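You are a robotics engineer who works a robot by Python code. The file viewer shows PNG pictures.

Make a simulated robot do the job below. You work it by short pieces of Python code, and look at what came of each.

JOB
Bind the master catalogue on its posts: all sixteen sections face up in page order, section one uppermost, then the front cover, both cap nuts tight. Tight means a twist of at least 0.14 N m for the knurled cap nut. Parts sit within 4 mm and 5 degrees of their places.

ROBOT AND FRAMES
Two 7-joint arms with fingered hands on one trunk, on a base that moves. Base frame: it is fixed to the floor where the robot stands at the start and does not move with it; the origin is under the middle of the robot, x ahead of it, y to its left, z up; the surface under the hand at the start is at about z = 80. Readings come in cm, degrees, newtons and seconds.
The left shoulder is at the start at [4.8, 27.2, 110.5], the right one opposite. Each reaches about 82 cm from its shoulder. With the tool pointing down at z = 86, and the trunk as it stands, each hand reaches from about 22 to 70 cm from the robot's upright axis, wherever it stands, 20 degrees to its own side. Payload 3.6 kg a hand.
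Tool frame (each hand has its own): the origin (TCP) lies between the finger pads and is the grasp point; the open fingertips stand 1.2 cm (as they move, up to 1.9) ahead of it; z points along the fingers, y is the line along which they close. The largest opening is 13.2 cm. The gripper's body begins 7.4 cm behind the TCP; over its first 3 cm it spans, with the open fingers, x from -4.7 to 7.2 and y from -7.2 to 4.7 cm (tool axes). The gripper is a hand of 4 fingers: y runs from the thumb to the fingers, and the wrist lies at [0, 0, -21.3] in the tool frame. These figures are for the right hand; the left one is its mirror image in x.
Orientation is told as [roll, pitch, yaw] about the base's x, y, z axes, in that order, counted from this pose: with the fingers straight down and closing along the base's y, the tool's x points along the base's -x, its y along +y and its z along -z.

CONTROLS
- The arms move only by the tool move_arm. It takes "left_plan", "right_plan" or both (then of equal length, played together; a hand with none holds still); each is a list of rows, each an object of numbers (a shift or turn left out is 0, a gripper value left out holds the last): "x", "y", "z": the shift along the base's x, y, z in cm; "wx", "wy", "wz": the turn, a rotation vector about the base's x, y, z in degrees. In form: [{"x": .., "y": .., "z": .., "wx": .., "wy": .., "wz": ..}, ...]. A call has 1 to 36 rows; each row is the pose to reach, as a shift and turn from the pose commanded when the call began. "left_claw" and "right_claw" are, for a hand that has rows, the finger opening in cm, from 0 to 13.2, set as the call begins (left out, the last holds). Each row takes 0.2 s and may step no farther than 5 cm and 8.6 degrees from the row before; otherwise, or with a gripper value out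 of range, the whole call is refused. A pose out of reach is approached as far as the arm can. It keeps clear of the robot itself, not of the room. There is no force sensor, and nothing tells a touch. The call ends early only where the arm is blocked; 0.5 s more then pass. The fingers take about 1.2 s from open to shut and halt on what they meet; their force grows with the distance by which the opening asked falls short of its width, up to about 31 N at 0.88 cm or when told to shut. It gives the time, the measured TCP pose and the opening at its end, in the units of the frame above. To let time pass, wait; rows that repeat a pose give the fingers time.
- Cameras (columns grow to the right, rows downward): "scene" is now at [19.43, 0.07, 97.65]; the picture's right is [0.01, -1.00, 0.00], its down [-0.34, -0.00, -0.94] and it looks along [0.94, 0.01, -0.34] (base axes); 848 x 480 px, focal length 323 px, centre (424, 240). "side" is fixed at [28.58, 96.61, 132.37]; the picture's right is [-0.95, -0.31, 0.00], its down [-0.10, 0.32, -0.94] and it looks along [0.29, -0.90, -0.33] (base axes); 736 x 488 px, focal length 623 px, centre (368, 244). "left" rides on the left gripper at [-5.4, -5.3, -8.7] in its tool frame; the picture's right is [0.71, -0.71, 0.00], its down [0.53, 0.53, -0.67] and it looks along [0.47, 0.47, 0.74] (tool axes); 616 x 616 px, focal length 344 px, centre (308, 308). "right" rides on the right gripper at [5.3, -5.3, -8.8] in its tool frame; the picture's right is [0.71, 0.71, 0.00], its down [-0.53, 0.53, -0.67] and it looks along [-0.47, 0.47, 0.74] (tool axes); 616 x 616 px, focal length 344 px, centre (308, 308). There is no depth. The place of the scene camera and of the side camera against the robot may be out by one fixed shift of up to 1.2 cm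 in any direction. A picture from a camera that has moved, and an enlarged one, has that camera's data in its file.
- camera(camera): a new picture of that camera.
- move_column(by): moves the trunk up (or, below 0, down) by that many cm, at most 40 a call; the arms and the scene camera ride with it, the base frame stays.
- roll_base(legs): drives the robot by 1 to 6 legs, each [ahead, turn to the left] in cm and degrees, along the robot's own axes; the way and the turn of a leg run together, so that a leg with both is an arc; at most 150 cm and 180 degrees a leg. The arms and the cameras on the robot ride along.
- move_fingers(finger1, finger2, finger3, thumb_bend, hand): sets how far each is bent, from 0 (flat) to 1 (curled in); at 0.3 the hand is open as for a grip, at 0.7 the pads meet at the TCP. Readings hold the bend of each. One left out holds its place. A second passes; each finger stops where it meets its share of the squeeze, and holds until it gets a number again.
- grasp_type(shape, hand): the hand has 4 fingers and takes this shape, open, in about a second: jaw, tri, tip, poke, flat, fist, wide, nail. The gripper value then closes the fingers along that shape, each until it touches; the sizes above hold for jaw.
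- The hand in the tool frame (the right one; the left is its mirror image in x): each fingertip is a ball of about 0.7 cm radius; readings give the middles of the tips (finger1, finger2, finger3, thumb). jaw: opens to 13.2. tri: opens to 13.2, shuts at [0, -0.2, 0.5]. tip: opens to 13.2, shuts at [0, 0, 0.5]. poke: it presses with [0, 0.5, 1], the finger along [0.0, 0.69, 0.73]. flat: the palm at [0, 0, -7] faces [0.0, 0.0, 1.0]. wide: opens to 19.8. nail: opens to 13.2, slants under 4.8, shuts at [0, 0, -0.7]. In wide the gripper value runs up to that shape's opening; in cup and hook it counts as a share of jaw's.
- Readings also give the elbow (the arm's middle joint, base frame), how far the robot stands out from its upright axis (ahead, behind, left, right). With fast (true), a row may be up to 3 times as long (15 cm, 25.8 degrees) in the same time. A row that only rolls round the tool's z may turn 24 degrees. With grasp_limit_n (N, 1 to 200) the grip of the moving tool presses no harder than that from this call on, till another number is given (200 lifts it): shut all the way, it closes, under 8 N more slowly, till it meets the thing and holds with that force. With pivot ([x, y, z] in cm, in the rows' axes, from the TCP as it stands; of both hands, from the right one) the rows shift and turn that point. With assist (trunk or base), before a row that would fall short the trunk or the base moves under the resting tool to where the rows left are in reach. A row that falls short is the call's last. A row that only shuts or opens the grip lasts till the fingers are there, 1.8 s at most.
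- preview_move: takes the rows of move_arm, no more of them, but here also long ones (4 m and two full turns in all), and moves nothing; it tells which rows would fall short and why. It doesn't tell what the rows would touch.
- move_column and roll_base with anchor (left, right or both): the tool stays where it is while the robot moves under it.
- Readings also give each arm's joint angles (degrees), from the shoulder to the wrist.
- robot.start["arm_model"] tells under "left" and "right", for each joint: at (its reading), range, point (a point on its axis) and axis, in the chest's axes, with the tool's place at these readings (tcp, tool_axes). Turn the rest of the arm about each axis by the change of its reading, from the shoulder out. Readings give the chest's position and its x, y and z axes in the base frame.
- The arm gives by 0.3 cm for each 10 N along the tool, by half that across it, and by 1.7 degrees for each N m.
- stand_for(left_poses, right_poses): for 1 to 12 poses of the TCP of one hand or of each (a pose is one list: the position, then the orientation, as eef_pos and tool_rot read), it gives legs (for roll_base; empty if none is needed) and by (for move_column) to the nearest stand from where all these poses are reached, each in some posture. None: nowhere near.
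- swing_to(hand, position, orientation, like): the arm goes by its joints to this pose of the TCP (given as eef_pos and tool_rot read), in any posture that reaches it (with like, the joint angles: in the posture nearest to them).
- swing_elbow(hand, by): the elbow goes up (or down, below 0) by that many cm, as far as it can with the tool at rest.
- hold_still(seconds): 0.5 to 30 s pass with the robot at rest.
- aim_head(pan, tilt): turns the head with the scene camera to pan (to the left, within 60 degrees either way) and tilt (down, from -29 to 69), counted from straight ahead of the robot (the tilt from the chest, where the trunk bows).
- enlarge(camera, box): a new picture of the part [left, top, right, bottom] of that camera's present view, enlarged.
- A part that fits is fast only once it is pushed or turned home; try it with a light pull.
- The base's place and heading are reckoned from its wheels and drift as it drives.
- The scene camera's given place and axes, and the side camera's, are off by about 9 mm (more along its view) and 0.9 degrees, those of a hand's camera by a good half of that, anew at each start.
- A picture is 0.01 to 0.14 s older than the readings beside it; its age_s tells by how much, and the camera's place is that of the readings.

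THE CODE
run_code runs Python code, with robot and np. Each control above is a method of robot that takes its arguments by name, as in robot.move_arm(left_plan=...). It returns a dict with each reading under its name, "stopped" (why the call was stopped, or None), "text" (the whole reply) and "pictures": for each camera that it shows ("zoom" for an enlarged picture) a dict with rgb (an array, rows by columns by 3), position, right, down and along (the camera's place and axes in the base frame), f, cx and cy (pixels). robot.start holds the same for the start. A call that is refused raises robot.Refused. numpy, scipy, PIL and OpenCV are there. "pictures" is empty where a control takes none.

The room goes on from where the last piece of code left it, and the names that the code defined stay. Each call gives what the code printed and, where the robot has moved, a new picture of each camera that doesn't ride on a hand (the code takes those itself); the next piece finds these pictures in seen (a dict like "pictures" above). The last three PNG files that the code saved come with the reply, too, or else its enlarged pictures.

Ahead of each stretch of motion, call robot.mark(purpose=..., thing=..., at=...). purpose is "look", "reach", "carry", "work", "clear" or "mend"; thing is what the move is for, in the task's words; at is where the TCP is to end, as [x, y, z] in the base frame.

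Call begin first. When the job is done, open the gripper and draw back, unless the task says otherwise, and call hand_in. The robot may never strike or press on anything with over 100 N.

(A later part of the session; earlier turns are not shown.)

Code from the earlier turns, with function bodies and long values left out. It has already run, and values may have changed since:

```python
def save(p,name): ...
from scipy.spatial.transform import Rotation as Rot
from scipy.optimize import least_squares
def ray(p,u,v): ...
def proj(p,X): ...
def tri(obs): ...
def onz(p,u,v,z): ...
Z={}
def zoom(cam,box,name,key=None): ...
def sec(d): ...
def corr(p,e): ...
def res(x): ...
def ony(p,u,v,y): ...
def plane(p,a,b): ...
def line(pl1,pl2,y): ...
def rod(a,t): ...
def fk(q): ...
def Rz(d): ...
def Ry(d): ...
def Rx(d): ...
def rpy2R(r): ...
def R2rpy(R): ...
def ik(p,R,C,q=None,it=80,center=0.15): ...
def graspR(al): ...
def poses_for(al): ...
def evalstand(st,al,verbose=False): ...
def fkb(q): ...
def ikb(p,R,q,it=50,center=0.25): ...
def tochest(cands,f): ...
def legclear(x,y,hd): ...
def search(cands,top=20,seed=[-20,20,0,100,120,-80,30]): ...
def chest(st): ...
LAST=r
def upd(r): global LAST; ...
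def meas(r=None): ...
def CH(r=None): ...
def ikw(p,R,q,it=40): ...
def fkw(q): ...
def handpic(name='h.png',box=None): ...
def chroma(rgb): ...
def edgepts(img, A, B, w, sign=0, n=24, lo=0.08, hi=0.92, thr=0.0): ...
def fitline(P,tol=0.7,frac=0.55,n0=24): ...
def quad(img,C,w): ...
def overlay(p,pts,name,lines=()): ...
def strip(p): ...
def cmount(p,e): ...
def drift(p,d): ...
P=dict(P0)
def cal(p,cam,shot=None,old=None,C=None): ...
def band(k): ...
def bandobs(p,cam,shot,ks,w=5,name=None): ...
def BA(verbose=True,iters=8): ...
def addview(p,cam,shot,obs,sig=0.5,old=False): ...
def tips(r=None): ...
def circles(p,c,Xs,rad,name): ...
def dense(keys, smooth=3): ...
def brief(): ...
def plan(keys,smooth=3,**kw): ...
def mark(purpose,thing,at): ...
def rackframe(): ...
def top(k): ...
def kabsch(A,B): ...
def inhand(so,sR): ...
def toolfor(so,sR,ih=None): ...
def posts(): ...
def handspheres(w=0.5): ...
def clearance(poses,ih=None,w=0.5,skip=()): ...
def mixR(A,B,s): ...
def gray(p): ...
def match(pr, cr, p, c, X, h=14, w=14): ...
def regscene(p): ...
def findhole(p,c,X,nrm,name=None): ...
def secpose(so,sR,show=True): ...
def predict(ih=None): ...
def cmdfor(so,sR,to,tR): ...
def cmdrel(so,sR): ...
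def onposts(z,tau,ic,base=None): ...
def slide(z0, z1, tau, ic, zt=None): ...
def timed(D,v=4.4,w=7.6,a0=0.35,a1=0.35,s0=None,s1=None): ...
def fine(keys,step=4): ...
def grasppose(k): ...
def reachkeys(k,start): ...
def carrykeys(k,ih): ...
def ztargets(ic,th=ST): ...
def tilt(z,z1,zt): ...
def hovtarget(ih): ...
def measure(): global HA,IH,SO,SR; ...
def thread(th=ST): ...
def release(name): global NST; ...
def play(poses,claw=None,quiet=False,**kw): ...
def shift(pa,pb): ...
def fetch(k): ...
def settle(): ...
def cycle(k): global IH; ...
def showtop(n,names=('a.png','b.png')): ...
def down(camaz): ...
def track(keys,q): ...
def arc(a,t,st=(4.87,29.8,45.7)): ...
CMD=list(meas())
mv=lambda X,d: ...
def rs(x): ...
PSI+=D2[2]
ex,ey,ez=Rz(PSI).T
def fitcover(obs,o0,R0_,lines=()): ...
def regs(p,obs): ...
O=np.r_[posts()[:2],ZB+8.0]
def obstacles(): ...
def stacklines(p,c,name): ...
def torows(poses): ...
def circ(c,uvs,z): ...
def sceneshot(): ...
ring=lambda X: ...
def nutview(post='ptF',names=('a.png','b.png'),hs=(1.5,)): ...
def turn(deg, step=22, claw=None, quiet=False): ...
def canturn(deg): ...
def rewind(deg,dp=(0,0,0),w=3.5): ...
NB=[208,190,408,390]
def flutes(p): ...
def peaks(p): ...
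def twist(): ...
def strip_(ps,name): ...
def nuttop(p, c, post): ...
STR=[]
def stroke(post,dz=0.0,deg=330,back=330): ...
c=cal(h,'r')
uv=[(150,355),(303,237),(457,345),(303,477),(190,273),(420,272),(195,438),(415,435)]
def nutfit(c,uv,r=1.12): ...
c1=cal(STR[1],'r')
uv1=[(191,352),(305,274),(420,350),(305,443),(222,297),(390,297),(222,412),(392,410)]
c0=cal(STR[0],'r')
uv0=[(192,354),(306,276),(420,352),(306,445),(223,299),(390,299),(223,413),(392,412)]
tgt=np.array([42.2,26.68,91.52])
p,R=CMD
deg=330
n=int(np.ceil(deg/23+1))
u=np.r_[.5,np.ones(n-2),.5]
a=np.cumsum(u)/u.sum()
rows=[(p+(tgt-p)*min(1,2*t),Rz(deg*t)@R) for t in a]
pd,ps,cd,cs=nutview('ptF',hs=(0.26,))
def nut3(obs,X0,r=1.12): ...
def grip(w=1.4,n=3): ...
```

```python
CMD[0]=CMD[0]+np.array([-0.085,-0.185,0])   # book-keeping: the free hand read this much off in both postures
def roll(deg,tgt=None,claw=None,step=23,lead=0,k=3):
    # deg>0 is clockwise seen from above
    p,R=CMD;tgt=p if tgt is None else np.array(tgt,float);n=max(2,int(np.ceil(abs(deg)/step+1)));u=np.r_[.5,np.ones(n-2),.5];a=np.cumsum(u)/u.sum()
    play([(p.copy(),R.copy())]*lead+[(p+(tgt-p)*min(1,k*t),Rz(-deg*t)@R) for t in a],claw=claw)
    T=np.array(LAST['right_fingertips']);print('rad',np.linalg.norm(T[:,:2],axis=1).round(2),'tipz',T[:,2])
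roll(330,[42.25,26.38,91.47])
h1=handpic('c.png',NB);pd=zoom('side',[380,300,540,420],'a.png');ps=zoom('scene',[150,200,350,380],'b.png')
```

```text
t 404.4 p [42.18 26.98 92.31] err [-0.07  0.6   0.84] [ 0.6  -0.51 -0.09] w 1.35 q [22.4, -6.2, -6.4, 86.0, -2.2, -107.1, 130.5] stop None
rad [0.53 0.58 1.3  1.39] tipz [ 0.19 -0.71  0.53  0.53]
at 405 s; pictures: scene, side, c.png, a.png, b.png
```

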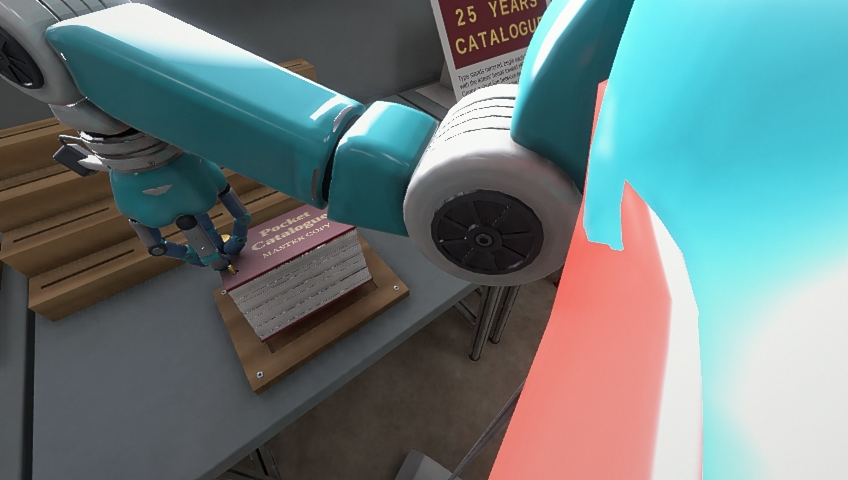

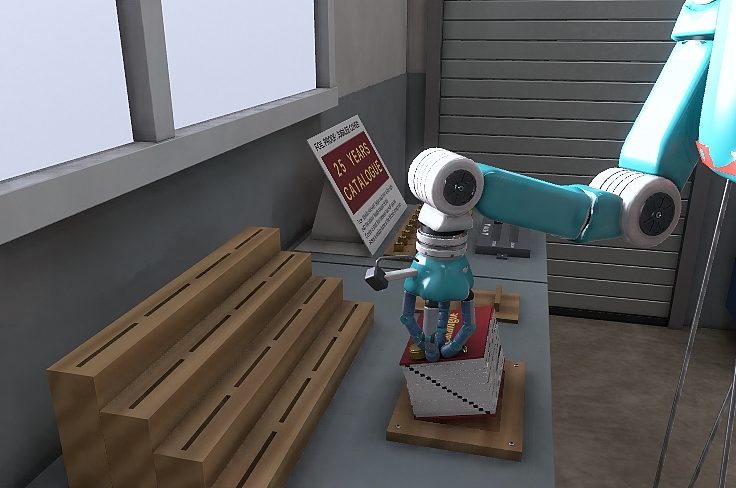

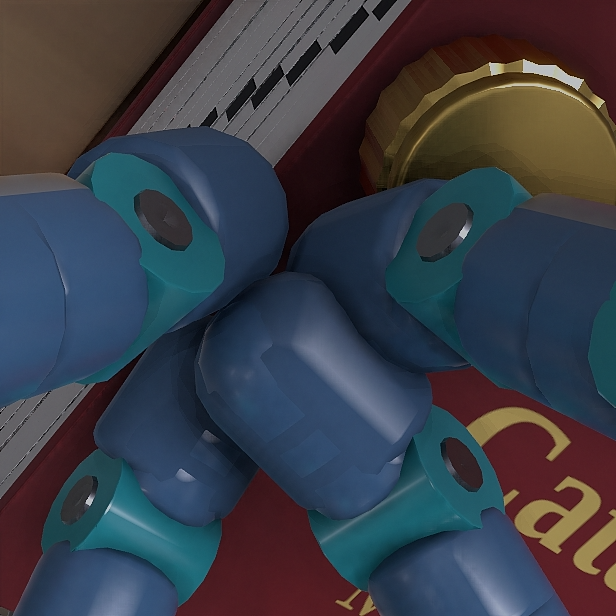

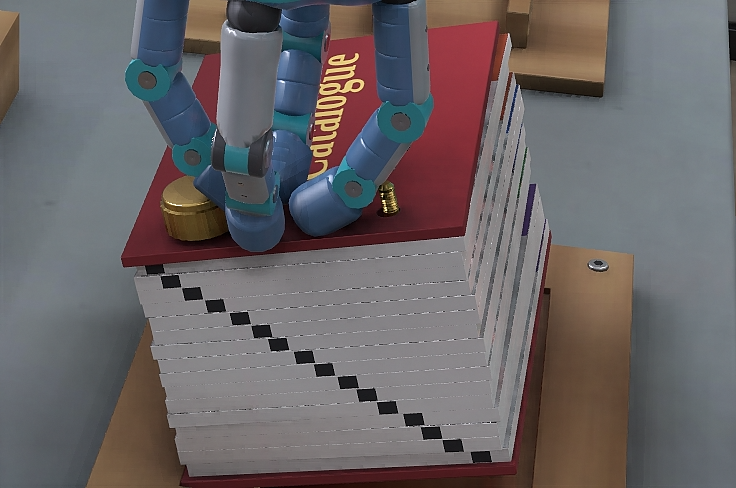

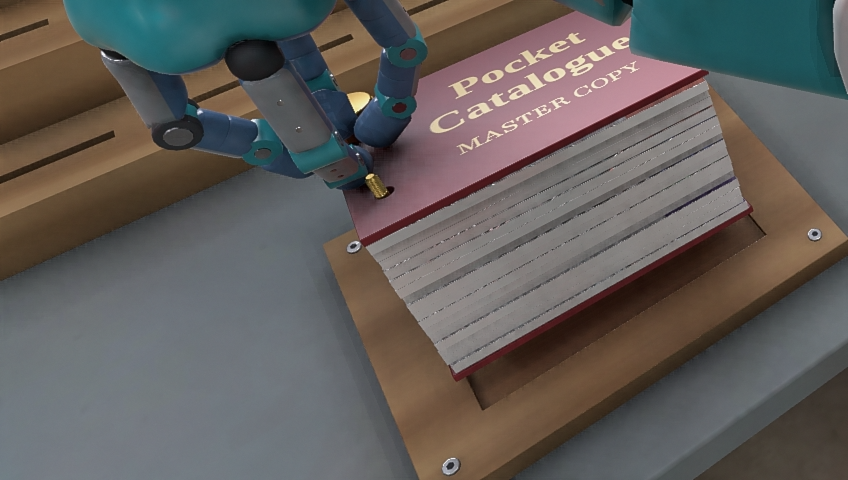

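```python
cd=cal(pd,'d');cs=cal(ps,'s','s7')
print('near tip',tri([(cd,386,184),(cs,370,178)]),P['ptN'])
o,Rc=fitcover([(cd,'fFL',(466,226)),(cs,'fFL',(362,239)),(cd,'fFR',(498,22)),(cs,'fFR',(707,70)),(cd,'fBL',(122,258)),(cd,'hN',(388,212)),(cs,'hN',(384,192))],O+0.15*ez,Rz(PSI))
print(o,O,np.degrees(Rot.from_matrix(Rz(PSI).T@Rc).as_rotvec()))
print(tips());print(LAST['text'])
pd2=zoom('side',[395,370,525,456],'a.png');ps2=zoom('scene',[200,200,420,380],'b.png');ph=handpic('c.png')
```

```text
near tip (array([38.19, 26.14, 93.04]), [0.03, 0.03]) [35.66 25.7  91.31]
res [-1.  -0.8 -1.5  1.9 -0.2  0.8  2.4 -2.  -1.4  0.2  1.4 -0.3  0.6  0.8]
[40.92 26.26 91.15] [38.66 25.93 89.97] [ 0.71 14.13  0.17]
[[42.71 26.98 92.12]
 [42.11 27.55 93.03]
 [40.88 26.98 91.77]
 [42.16 28.38 91.79]]
t: 404.4
left_eef_pos: [21.35, 67.91, 152.54]
left_tool_rot: [-0.1, 0.0, 26.0]
left_gripper_width: 13.18
left_shape: jaw
left_bend: [0.3, 0.3, 0.3, 0.3]
left_fingertips: [[-7.26, -0.01, 0.49], [-0.08, 7.24, 0.54], [7.34, 0.07, 0.5], [-0.01, -7.29, 0.56]]
left_joint angles: [133.3, 62.7, -96.4, 67.4, -52.7, 115.2, -55.1]
left_elbow: [-4.14, 69.47, 160.0]
right_eef_pos: [42.18, 26.98, 92.31]
right_tool_rot: [-0.6, 0.5, 179.4]
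right_gripper_width: 1.35
right_shape: jaw
right_bend: [0.72, 0.8, 0.66, 0.66]
right_fingertips: [[0.53, 0.0, 0.19], [-0.07, -0.58, -0.71], [-1.3, 0.02, 0.53], [-0.04, -1.39, 0.53]]
right_joint angles: [22.4, -6.2, -6.4, 86.0, -2.2, -107.1, 130.5]
right_elbow: [20.38, 8.31, 107.84]
right joints allow a turn about the tool's z of: [10.0, -350.0]
trunk travel left (down, up): [-63.0, 4.6]
robot x, y, heading: [-4.6, 22.54, 25.7]
stands out: [53.9, 25.5, 49.5, 34.6]
chest position: [-4.64, 22.49, 135.24]
chest axes: [[0.8992, 0.4376, 0.0001], [-0.4376, 0.8992, -0.0015], [-0.0007, 0.0013, 1.0]]
head pan, tilt: [-60.0, 48.0]
at 405 s; pictures: a.png, b.png, c.png
```

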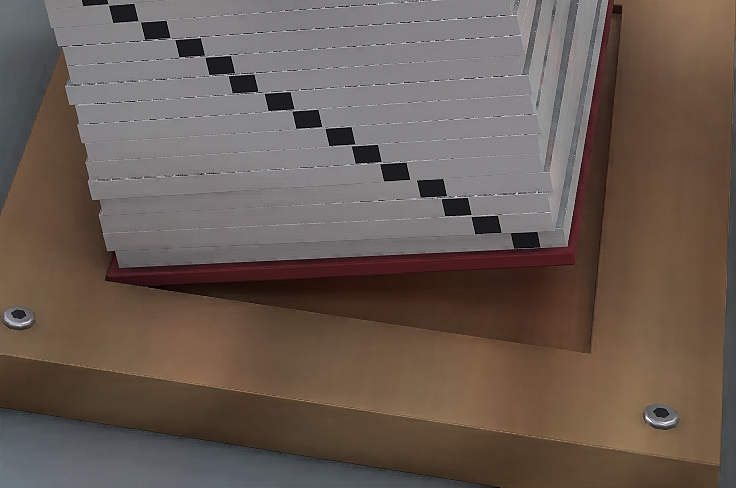

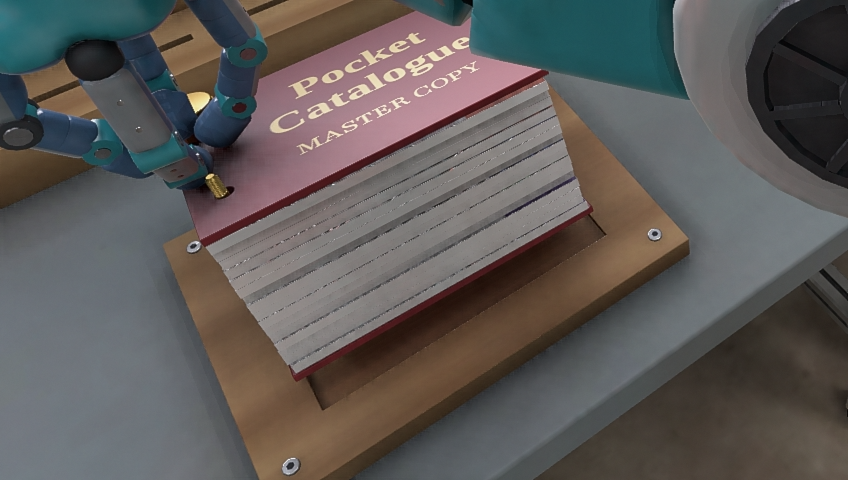

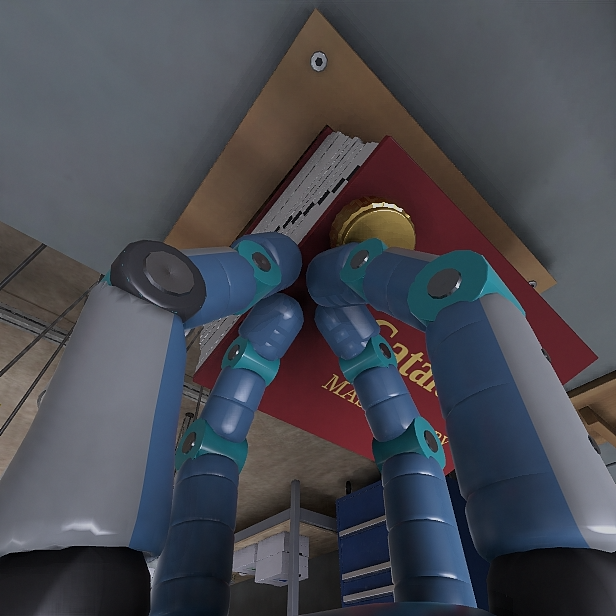

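```python
p,R=CMD;p2=p-2.55*ex+0.35*ey+0.05*ez
mark('mend','binder: let it down into its recess',p2)
u=np.array([.05,.15,.28,.42,.56,.69,.8,.89,.96,1.0])
play([(p+(p2-p)*t+0.35*np.sin(np.pi*min(1,t*1.0)**0.5)*ez,R.copy()) for t in u])
print(LAST['right_fingertips'])
pd=zoom('side',[380,300,540,420],'a.png');ps=zoom('scene',[150,200,350,380],'b.png');ph=handpic('c.png')
```

```text
t 407.2 p [39.46 26.92 92.21] err [-0.22  0.39  0.69] [ 0.39 -0.6  -0.29] w 1.45 q [18.3, -7.8, -8.8, 90.9, -4.1, -108.5, 131.3] stop None
[[1.36, 0.01, 0.49], [-0.05, 1.3, 0.53], [-1.3, 0.02, 0.53], [-0.04, -1.39, 0.53]]
at 407 s; pictures: scene, side, a.png, b.png, c.png
```

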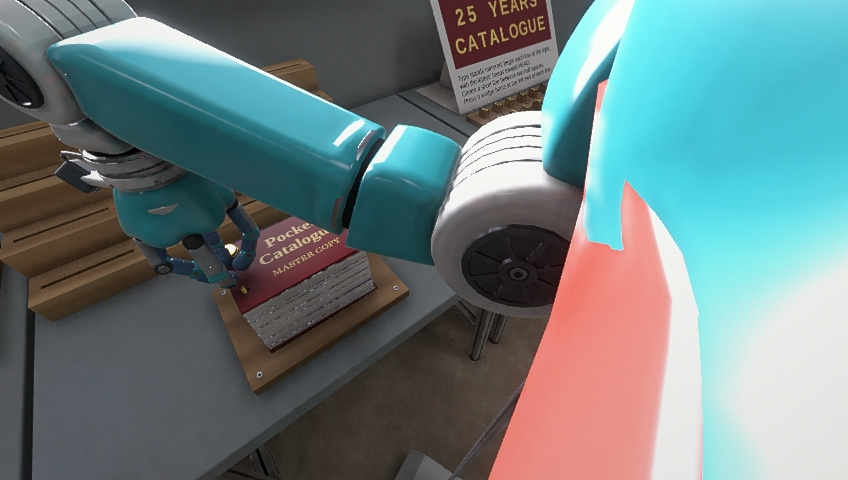

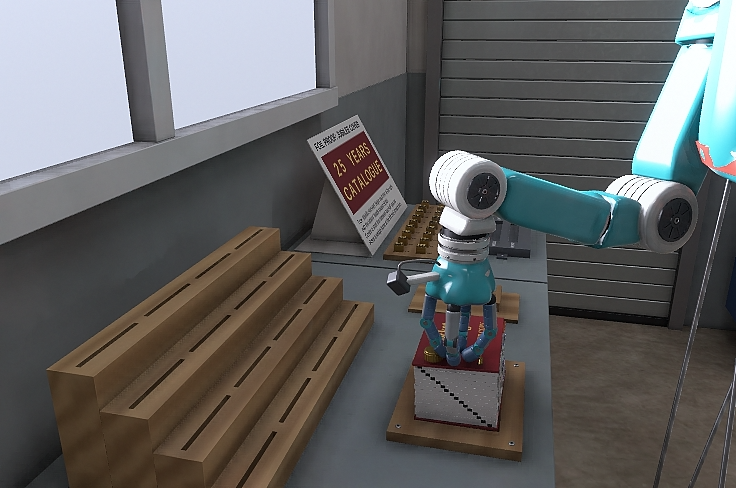

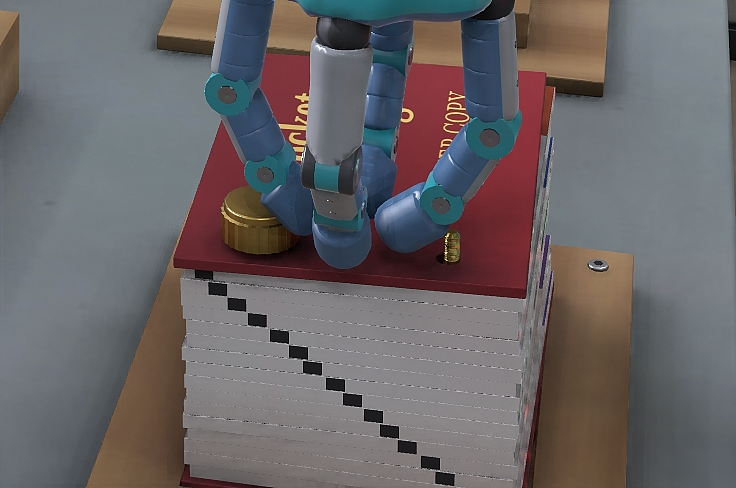

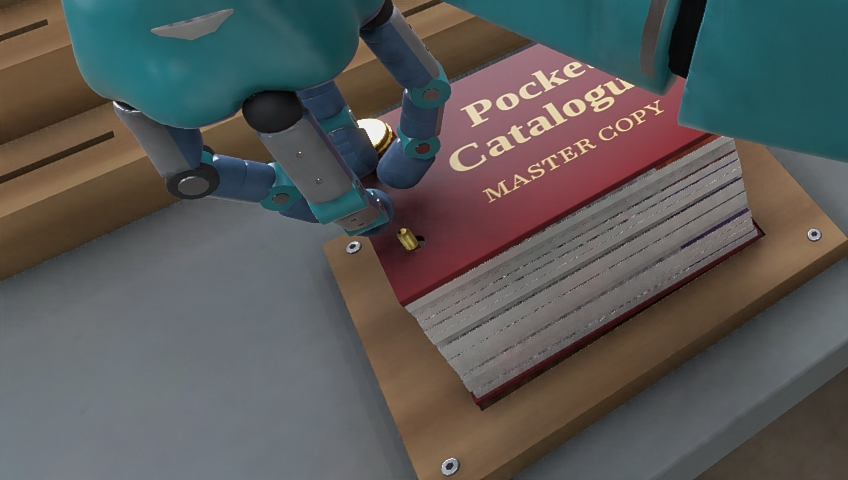

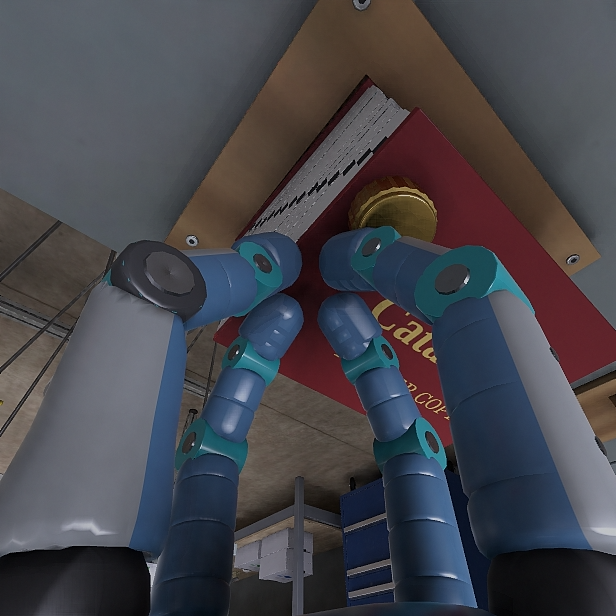

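```python
cd=cal(pd,'d');cs=cal(ps,'s','s7')
print('near tip',tri([(cd,453,233),(cs,402,232)]),P['ptN'])
print(tips());print(LAST['text'])
pd2=zoom('side',[395,370,525,456],'a.png');ps2=zoom('scene',[250,270,400,370],'b.png');pd3=zoom('side',[415,330,495,383],'c.png')
```

```text
near tip (array([36.08, 25.93, 91.62]), [0.0, 0.0]) [35.66 25.7  91.31]
[[40.82 26.89 91.73]
 [39.4  25.62 91.67]
 [38.17 26.92 91.67]
 [39.44 28.31 91.69]]
t: 407.2
left_eef_pos: [21.24, 67.72, 152.49]
left_tool_rot: [-0.1, 0.0, 26.0]
left_gripper_width: 13.18
left_shape: jaw
left_bend: [0.3, 0.3, 0.3, 0.3]
left_fingertips: [[-7.26, -0.01, 0.49], [-0.08, 7.24, 0.54], [7.34, 0.07, 0.5], [-0.01, -7.29, 0.56]]
left_joint angles: [133.3, 62.7, -96.4, 67.4, -52.7, 115.2, -55.1]
left_elbow: [-4.14, 69.47, 160.0]
right_eef_pos: [39.46, 26.92, 92.21]
right_tool_rot: [-0.4, 0.6, 179.2]
right_gripper_width: 1.45
right_shape: jaw
right_bend: [0.66, 0.66, 0.66, 0.66]
right_fingertips: [[1.36, 0.01, 0.49], [-0.05, 1.3, 0.53], [-1.3, 0.02, 0.53], [-0.04, -1.39, 0.53]]
right_joint angles: [18.3, -7.8, -8.8, 90.9, -4.1, -108.5, 131.3]
right_elbow: [17.87, 8.13, 106.94]
right joints allow a turn about the tool's z of: [0.0, -360.0]
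trunk travel left (down, up): [-63.0, 4.6]
robot x, y, heading: [-4.6, 22.54, 25.7]
stands out: [51.5, 25.5, 49.4, 34.7]
chest position: [-4.79, 22.52, 135.33]
chest axes: [[0.8992, 0.4376, 0.0003], [-0.4376, 0.8992, -0.0009], [-0.0006, 0.0006, 1.0]]
head pan, tilt: [-60.0, 48.0]
at 407 s; pictures: a.png, b.png, c.png
```

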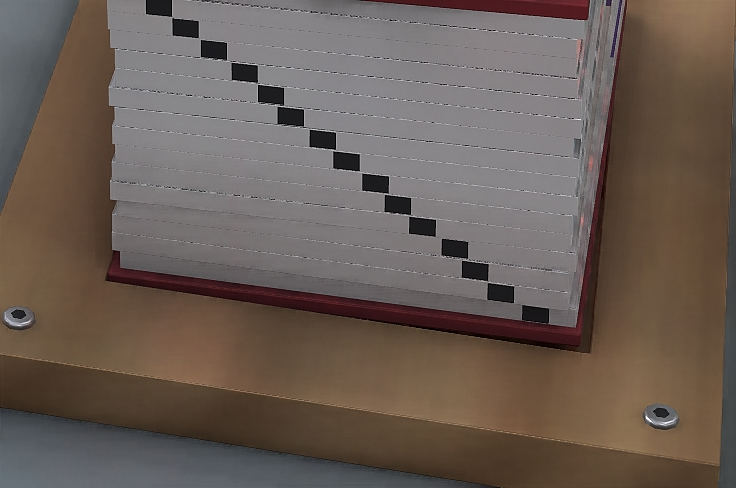

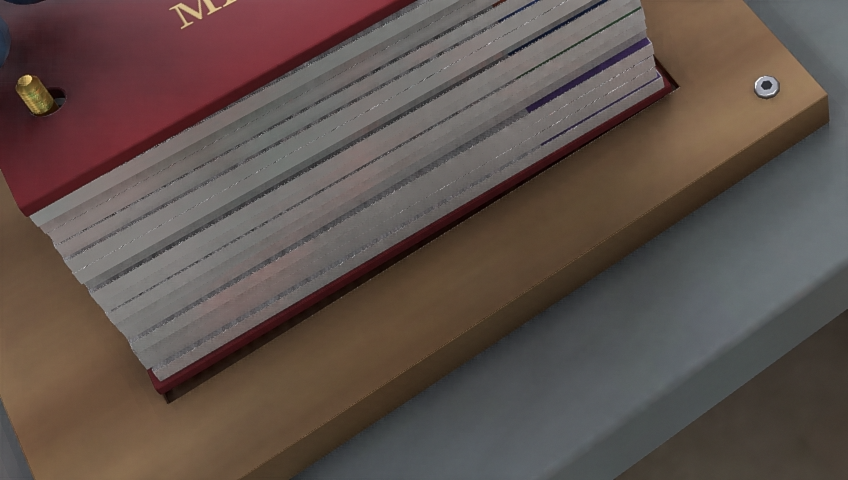

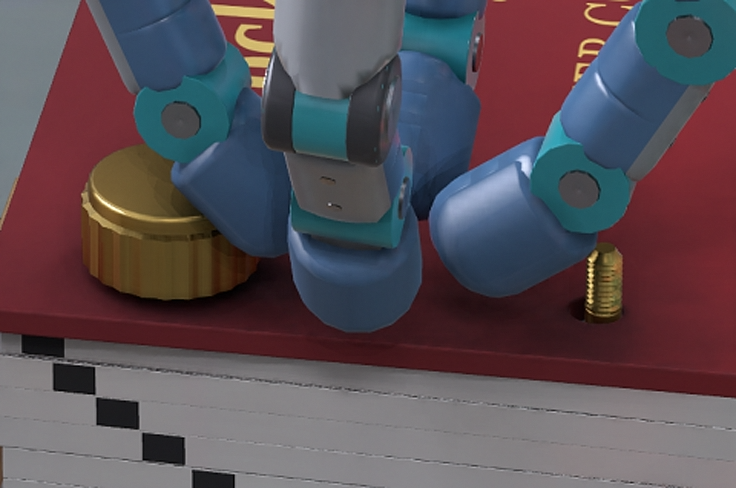

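```python
p,R=CMD;p2=p-0.1*ex+1.9*ez
mark('mend','binder: lift the hand clear of it',p2)
play([(p-a*ex+b*ez,R.copy()) for a,b in[(.1,.15),(.2,.4),(.25,.8),(.2,1.3),(.1,1.7),(.1,1.9)]])
print(LAST['right_fingertips'])
pd=zoom('side',[380,300,540,420],'x.png');ps=zoom('scene',[150,200,350,380],'b.png')
pd2=zoom('side',[395,370,525,456],'a.png');pd3=zoom('side',[415,330,495,383],'c.png')
```

```text
t 408.9 p [39.64 26.52 93.46] err [ 0.06 -0.    0.04] [-0.   -0.1  -0.19] w 1.51 q [19.0, -7.0, -9.1, 92.8, -3.2, -111.4, 131.8] stop None
[[2.01, -0.01, 0.71], [-0.05, 1.3, 0.53], [-1.3, 0.02, 0.53], [-0.04, -1.39, 0.53]]
at 409 s; pictures: scene, side, b.png, a.png, c.png
```

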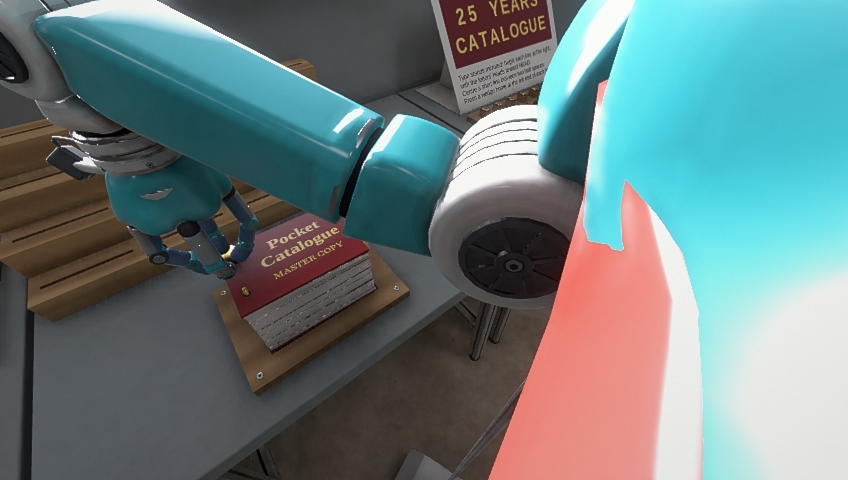

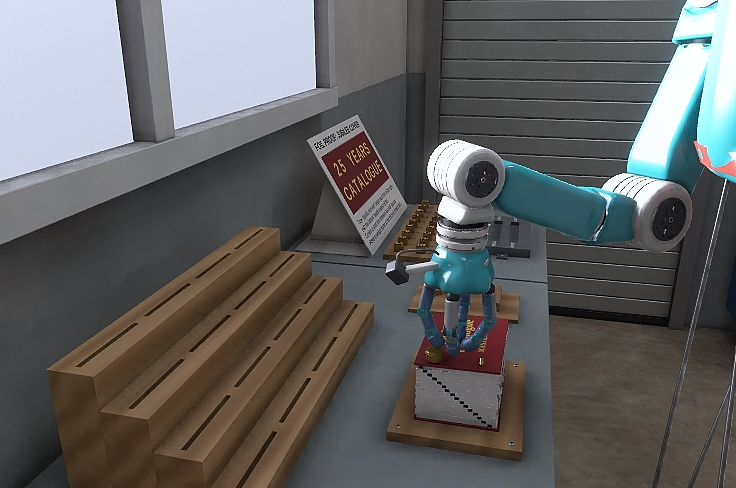

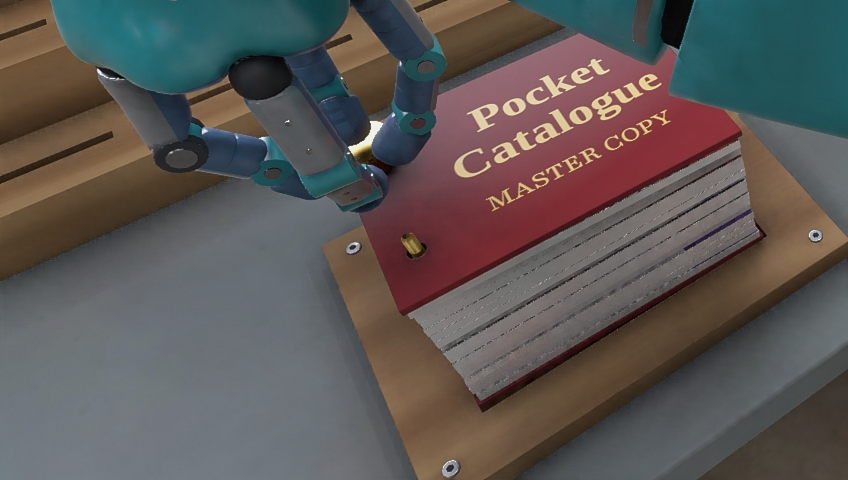

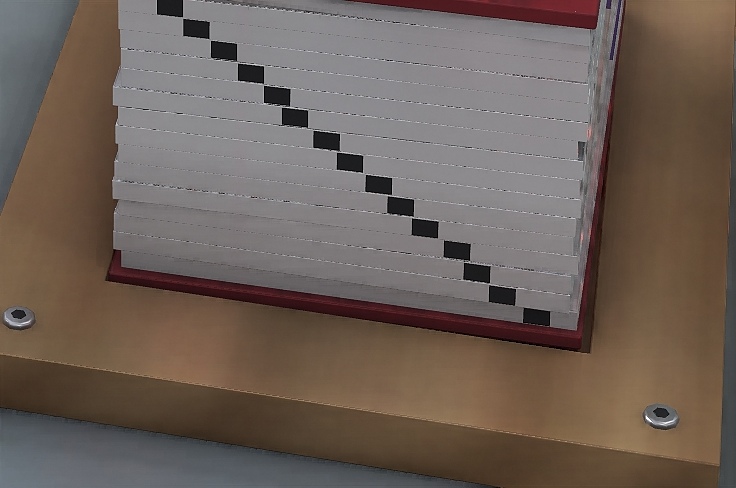

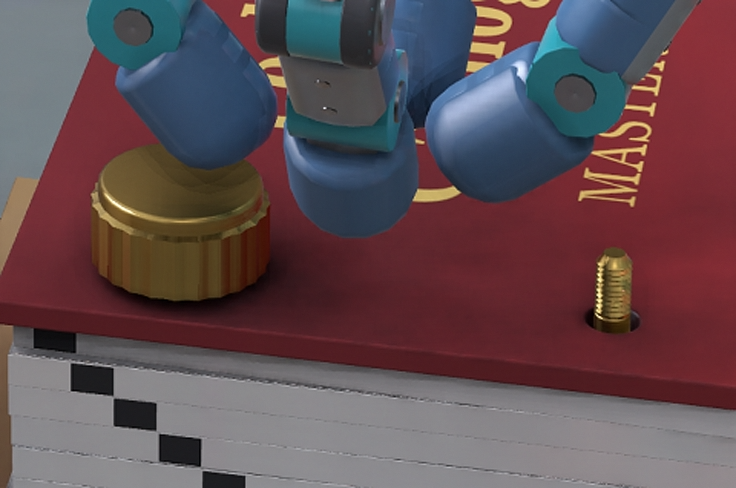

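```python
pdn=zoom('side',[456,336,511,381],'x.png');psn=zoom('scene',[212,262,292,327],'x.png')
a=zoom('side',[465,405,520,441],'a.png');b=zoom('side',[400,395,455,431],'b.png');c=zoom('scene',[245,315,315,365],'c.png')
cd=cal(pd3,'d');cs=cal(ps,'s','s7');print('near tip',tri([(cd,614,251),(cs,408,236)]),P['ptN'])
```

```text
near tip (array([35.97, 25.79, 91.54]), [0.03, 0.03]) [35.66 25.7  91.31]
at 409 s; pictures: a.png, b.png, c.png
```

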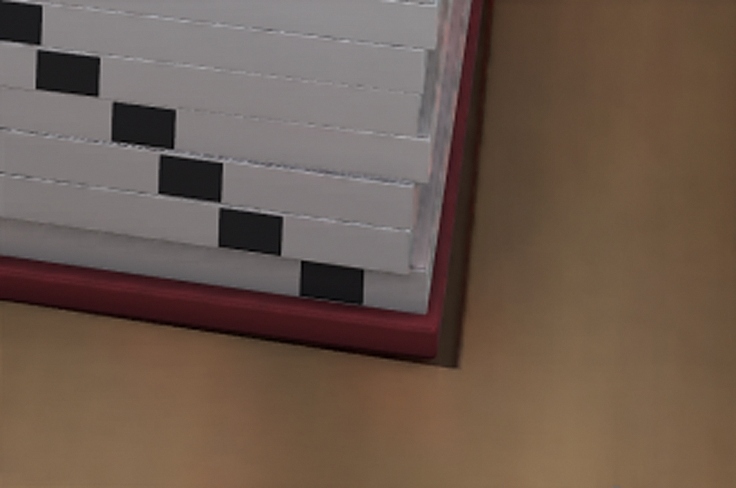

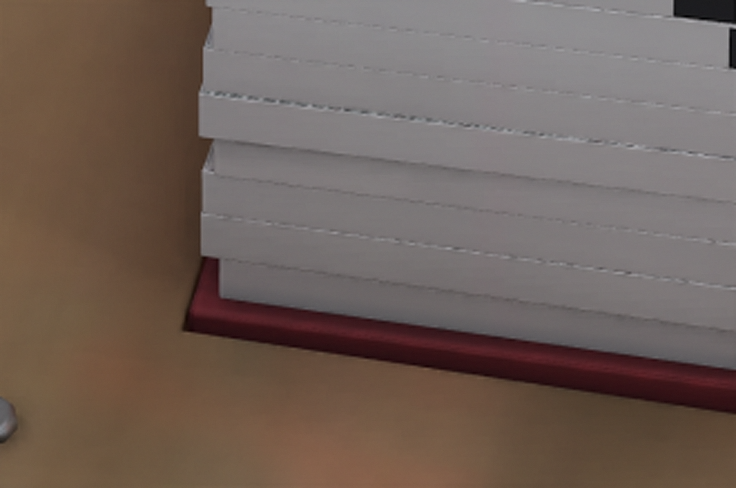

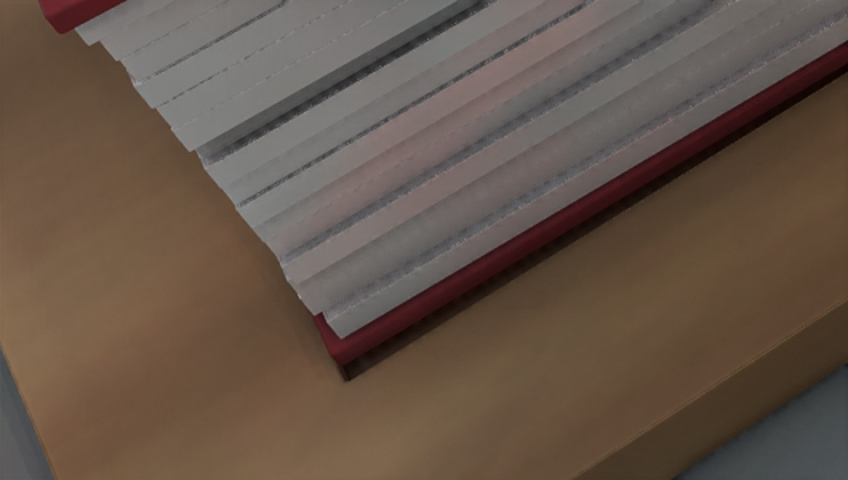

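```python
a=zoom('scene',[345,265,400,305],'a.png');b=zoom('side',[485,350,530,380],'b.png');c=handpic('c.png',[250,0,550,300])
print(list(Z.keys()))
```

```text
['r_b', 'l_b', 'r_c', 's_b', 'd_b', 'd_c', 's_c', 's_r', 'd_r', 'r_r', 'l_base', 'd_rob']
at 409 s; pictures: a.png, b.png, c.png
```

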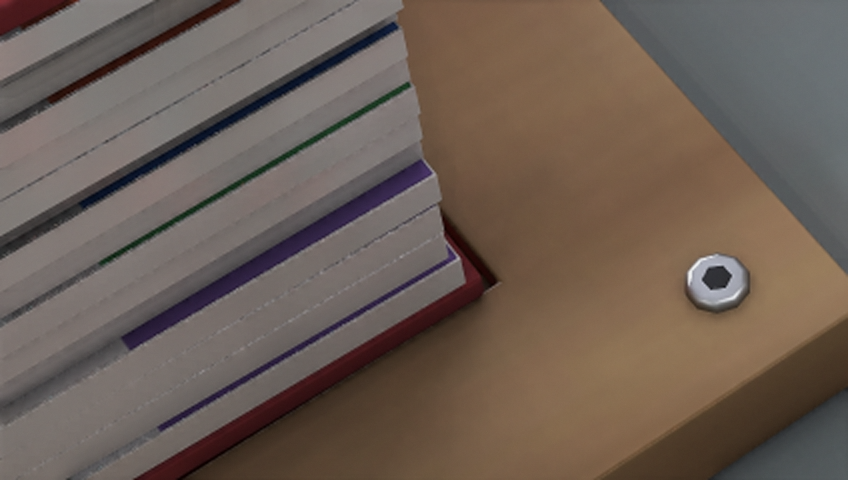

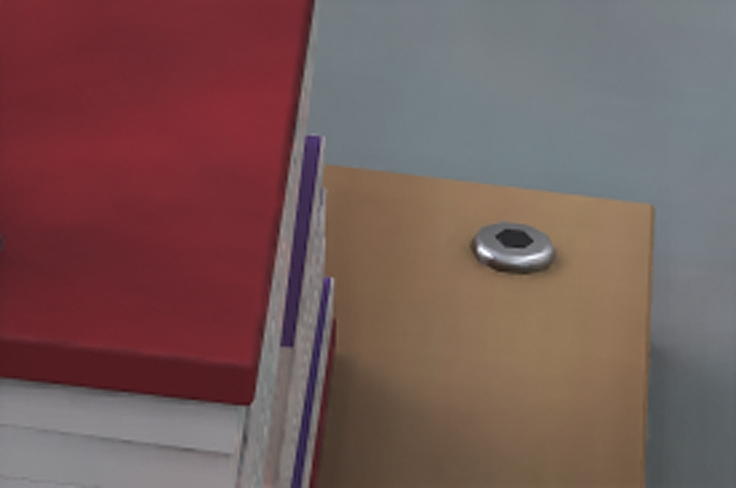

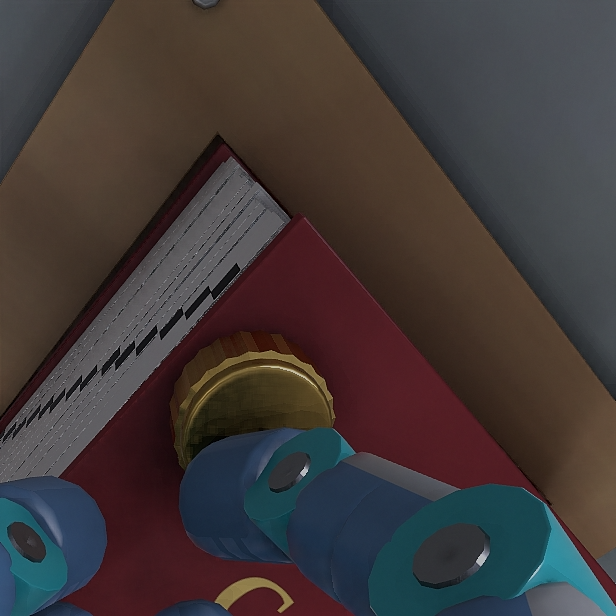

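```python
p,R=CMD;tgt=np.array([39.5,25.58,91.76]);R2=down(102.5)
print(np.degrees(Rot.from_matrix(R2@R.T).as_rotvec()))
mark('mend','binder: turn it back into its recess by the posts',tgt)
keys=[(np.r_[tgt[:2],93.4],R2),(tgt,R2)]
```

```text
[ 0.   0.  62.5]
at 409 s; pictures: none, as the robot has not moved
```

```python
rows=plan(keys,v=0.8,w=7.5,s0=.5,s1=.3);print(len(rows));print(np.round([r[0] for r in rows],2))
play(rows,claw=5.5);print(LAST['right_fingertips']);print(tips())
pd3=zoom('side',[415,330,495,383],'a.png');ps=zoom('scene',[180,220,310,320],'b.png');ph=handpic('c.png',[130,130,490,490])
```

```text
Traceback (most recent call last):
  File "code117", line 2, in <module>
    rows=plan(keys,v=0.8,w=7.5,s0=.5,s1=.3);print(len(rows));print(np.round([r[0] for r in rows],2))
  File "code25", line 43, in plan
    def plan(keys,smooth=3,**kw): return timed(dense([tuple(CMD)]+list(keys),smooth),**kw)
                                         ~~~~~^^^^^^^^^^^^^^^^^^^^^^^^^^^^^^^^^^^^^^^^^^^^
  File "code36", line 5, in timed
    if s0: sc=np.minimum(sc,s0[0]+L/s0[1])
                            ~~^^^
TypeError: 'float' object is not subscriptable
at 409 s; pictures: none, as the robot has not moved
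```

```python
p,R=CMD;rows=[]
for a,z in[(10,93.45),(28,93.45),(46,93.4),(57,93.2)]: rows.append((np.r_[p[:2]+(tgt[:2]-p[:2])*a/62.5,z],Rz(a)@R))
# the turn is split in steps a mixed row allows
A=[4,11,19,27,35,43,51,57,61,62.5,62.5,62.5];Zs=[93.42,93.42,93.42,93.42,93.42,93.42,93.35,93.1,92.7,92.3,91.95,91.76]
rows=[(np.r_[p[:2]+(tgt[:2]-p[:2])*min(1,a/57),z],Rz(a)@R) for a,z in zip(A,Zs)]
play(rows,claw=5.5);print(LAST['right_fingertips']);print(tips())
pd3=zoom('side',[415,330,495,383],'a.png');ps=zoom('scene',[180,220,310,320],'b.png');ph=handpic('c.png',[130,130,490,490])
```

```text
t 411.7 p [39.63 25.59 91.77] err [0.13 0.01 0.01] [-0.18  0.09 -0.09] w 5.5 q [21.1, 7.2, -22.6, 92.1, 15.6, -107.5, 84.2] stop None
[[3.33, 0.0, 0.49], [0.01, 3.43, 0.44], [-3.38, -0.02, 0.46], [-0.05, -3.38, 0.43]]
[[41.2  28.53 91.27]
 [42.66 23.98 91.33]
 [38.02 22.62 91.32]
 [36.62 27.14 91.34]]
at 412 s; pictures: scene, side, a.png, b.png, c.png
```

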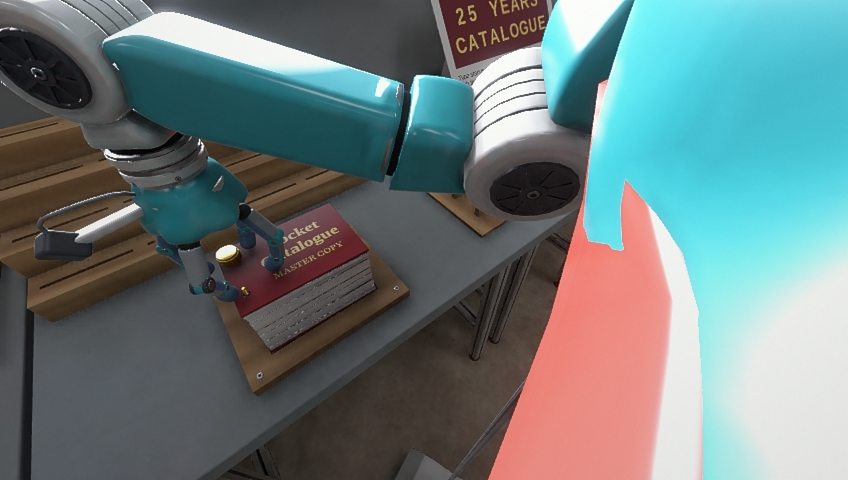

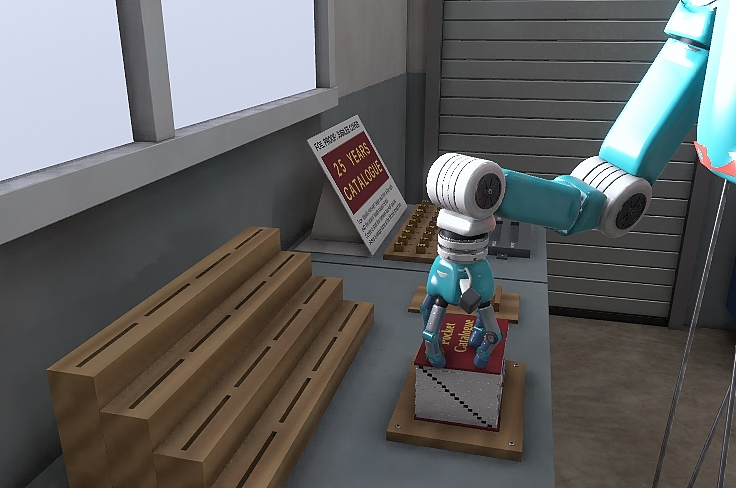

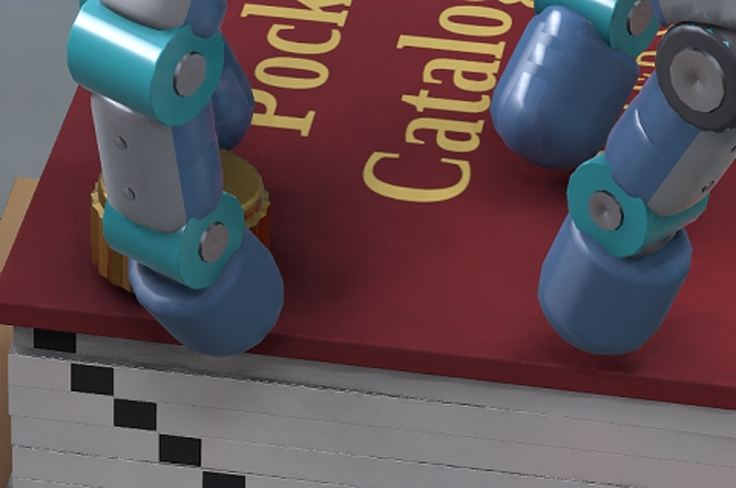

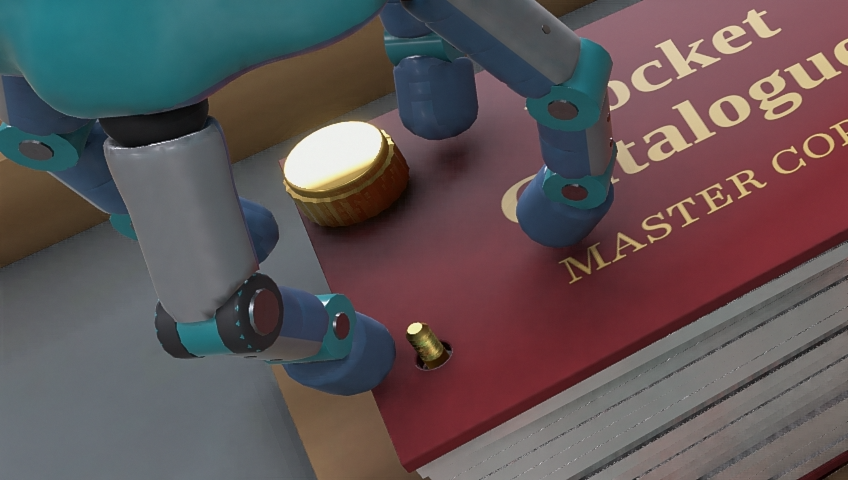

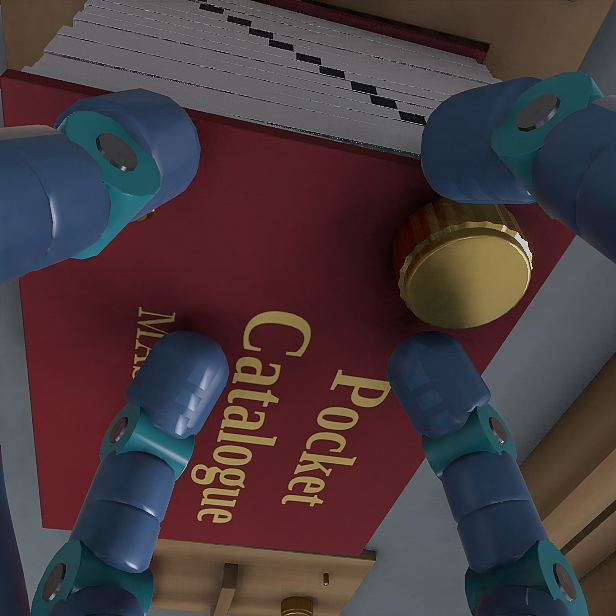

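```python
p,R=CMD;p2=p+np.array([-0.12,0,-0.08])
mark('mend','binder: turn it back into its recess by the posts',p2)
play([(p+(p2-p)*min(1,a/5),Rz(a)@R) for a in(2,5,7.5,9.3,10.5)]);print(LAST['right_fingertips']);print(tips())
ps=zoom('scene',[180,220,310,320],'b.png');a=zoom('scene',[250,265,400,370],'a.png');b=zoom('side',[395,370,525,456],'c.png')
```

```text
t 413.0 p [39.49 25.66 91.7 ] err [0.11 0.08 0.02] [ 0.1  -0.03 -0.29] w 5.52 q [21.6, 9.2, -24.8, 92.4, 18.4, -106.5, 76.3] stop None
[[3.33, 0.0, 0.49], [0.01, 3.43, 0.44], [-3.38, -0.02, 0.46], [0.01, -3.52, 0.43]]
[[40.51 28.83 91.22]
 [42.76 24.62 91.26]
 [38.44 22.45 91.23]
 [36.14 26.75 91.27]]
at 413 s; pictures: scene, side, b.png, a.png, c.png
```

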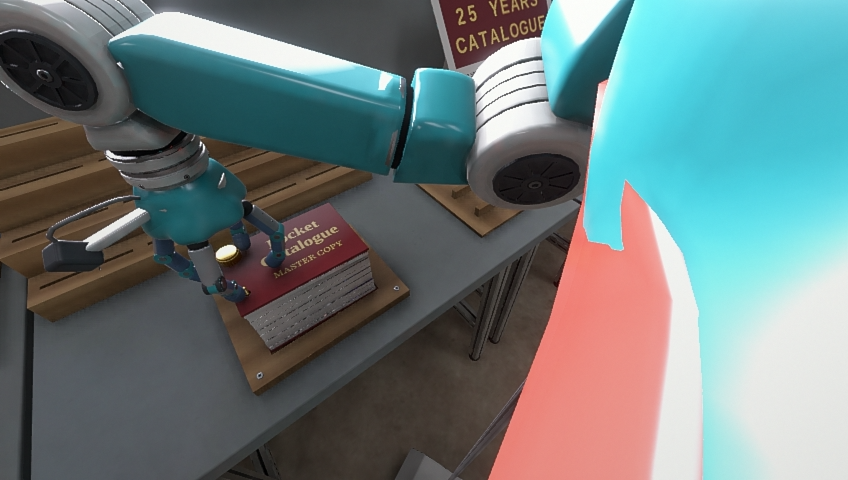

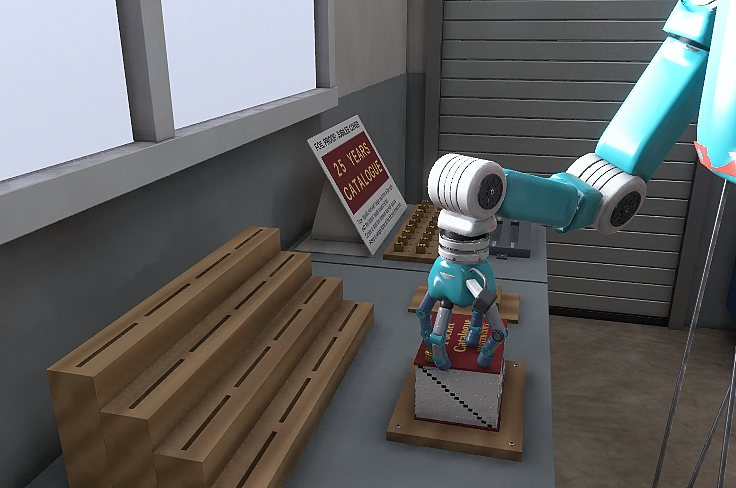

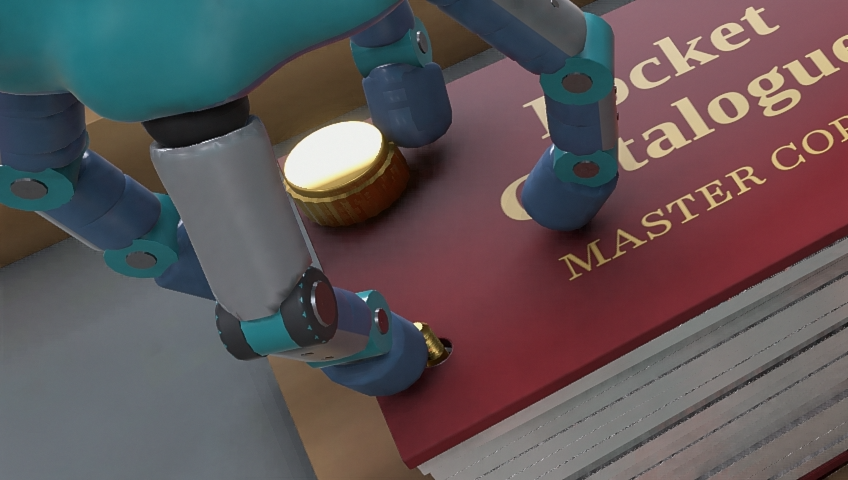

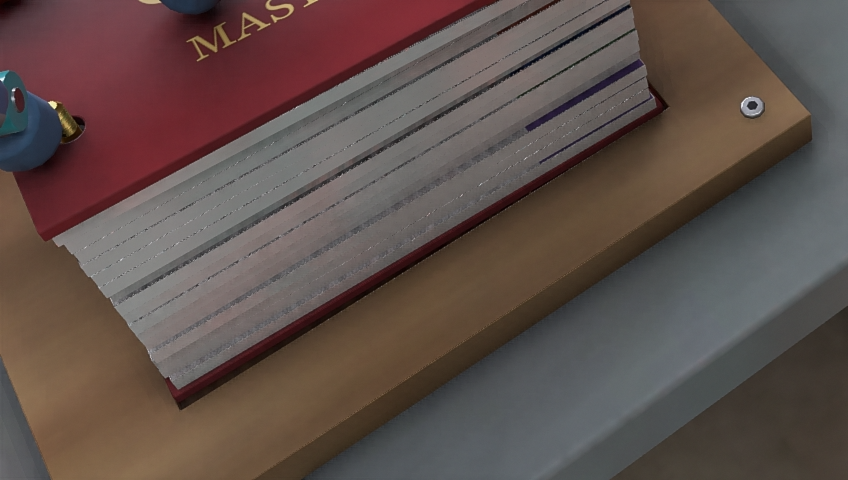

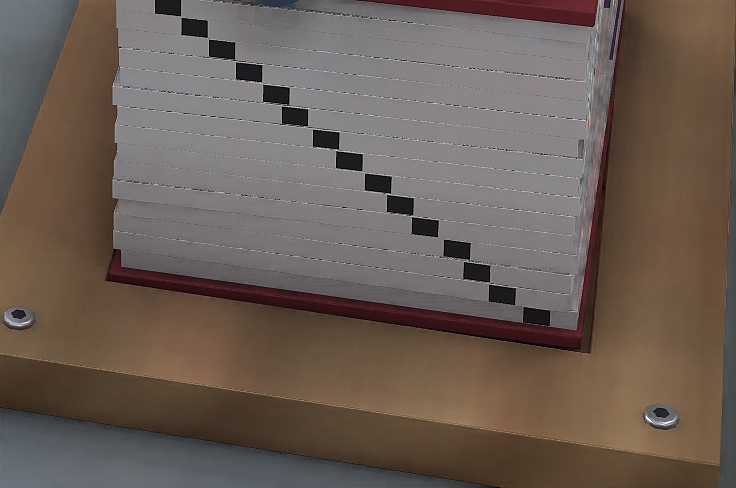

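```python
ph=handpic('c.png',[130,130,490,490]);pd3=zoom('side',[415,330,495,383],'a.png');ps=zoom('scene',[205,228,275,308],'b.png')
c=cal(ph,'r');cd=cal(pd3,'d');cs=cal(ps,'s','s7')
for X in tips(): print(np.round(X,2),np.round(proj(c,X)),np.round(proj(cd,X-[.53,.08,0])),np.round(proj(cs,X-[.53,.08,0])))
```

```text
[40.51 28.83 91.22] [466. 166.] [281. 330.] [231. 293.]
[42.76 24.62 91.26] [430. 360.] [189. 156.] [439. 118.]
[38.44 22.45 91.23] [212. 359.] [517. 136.] [614. 214.]
[36.14 26.75 91.27] [178. 160.] [630. 306.] [405. 407.]
at 413 s; pictures: c.png, a.png, b.png
```

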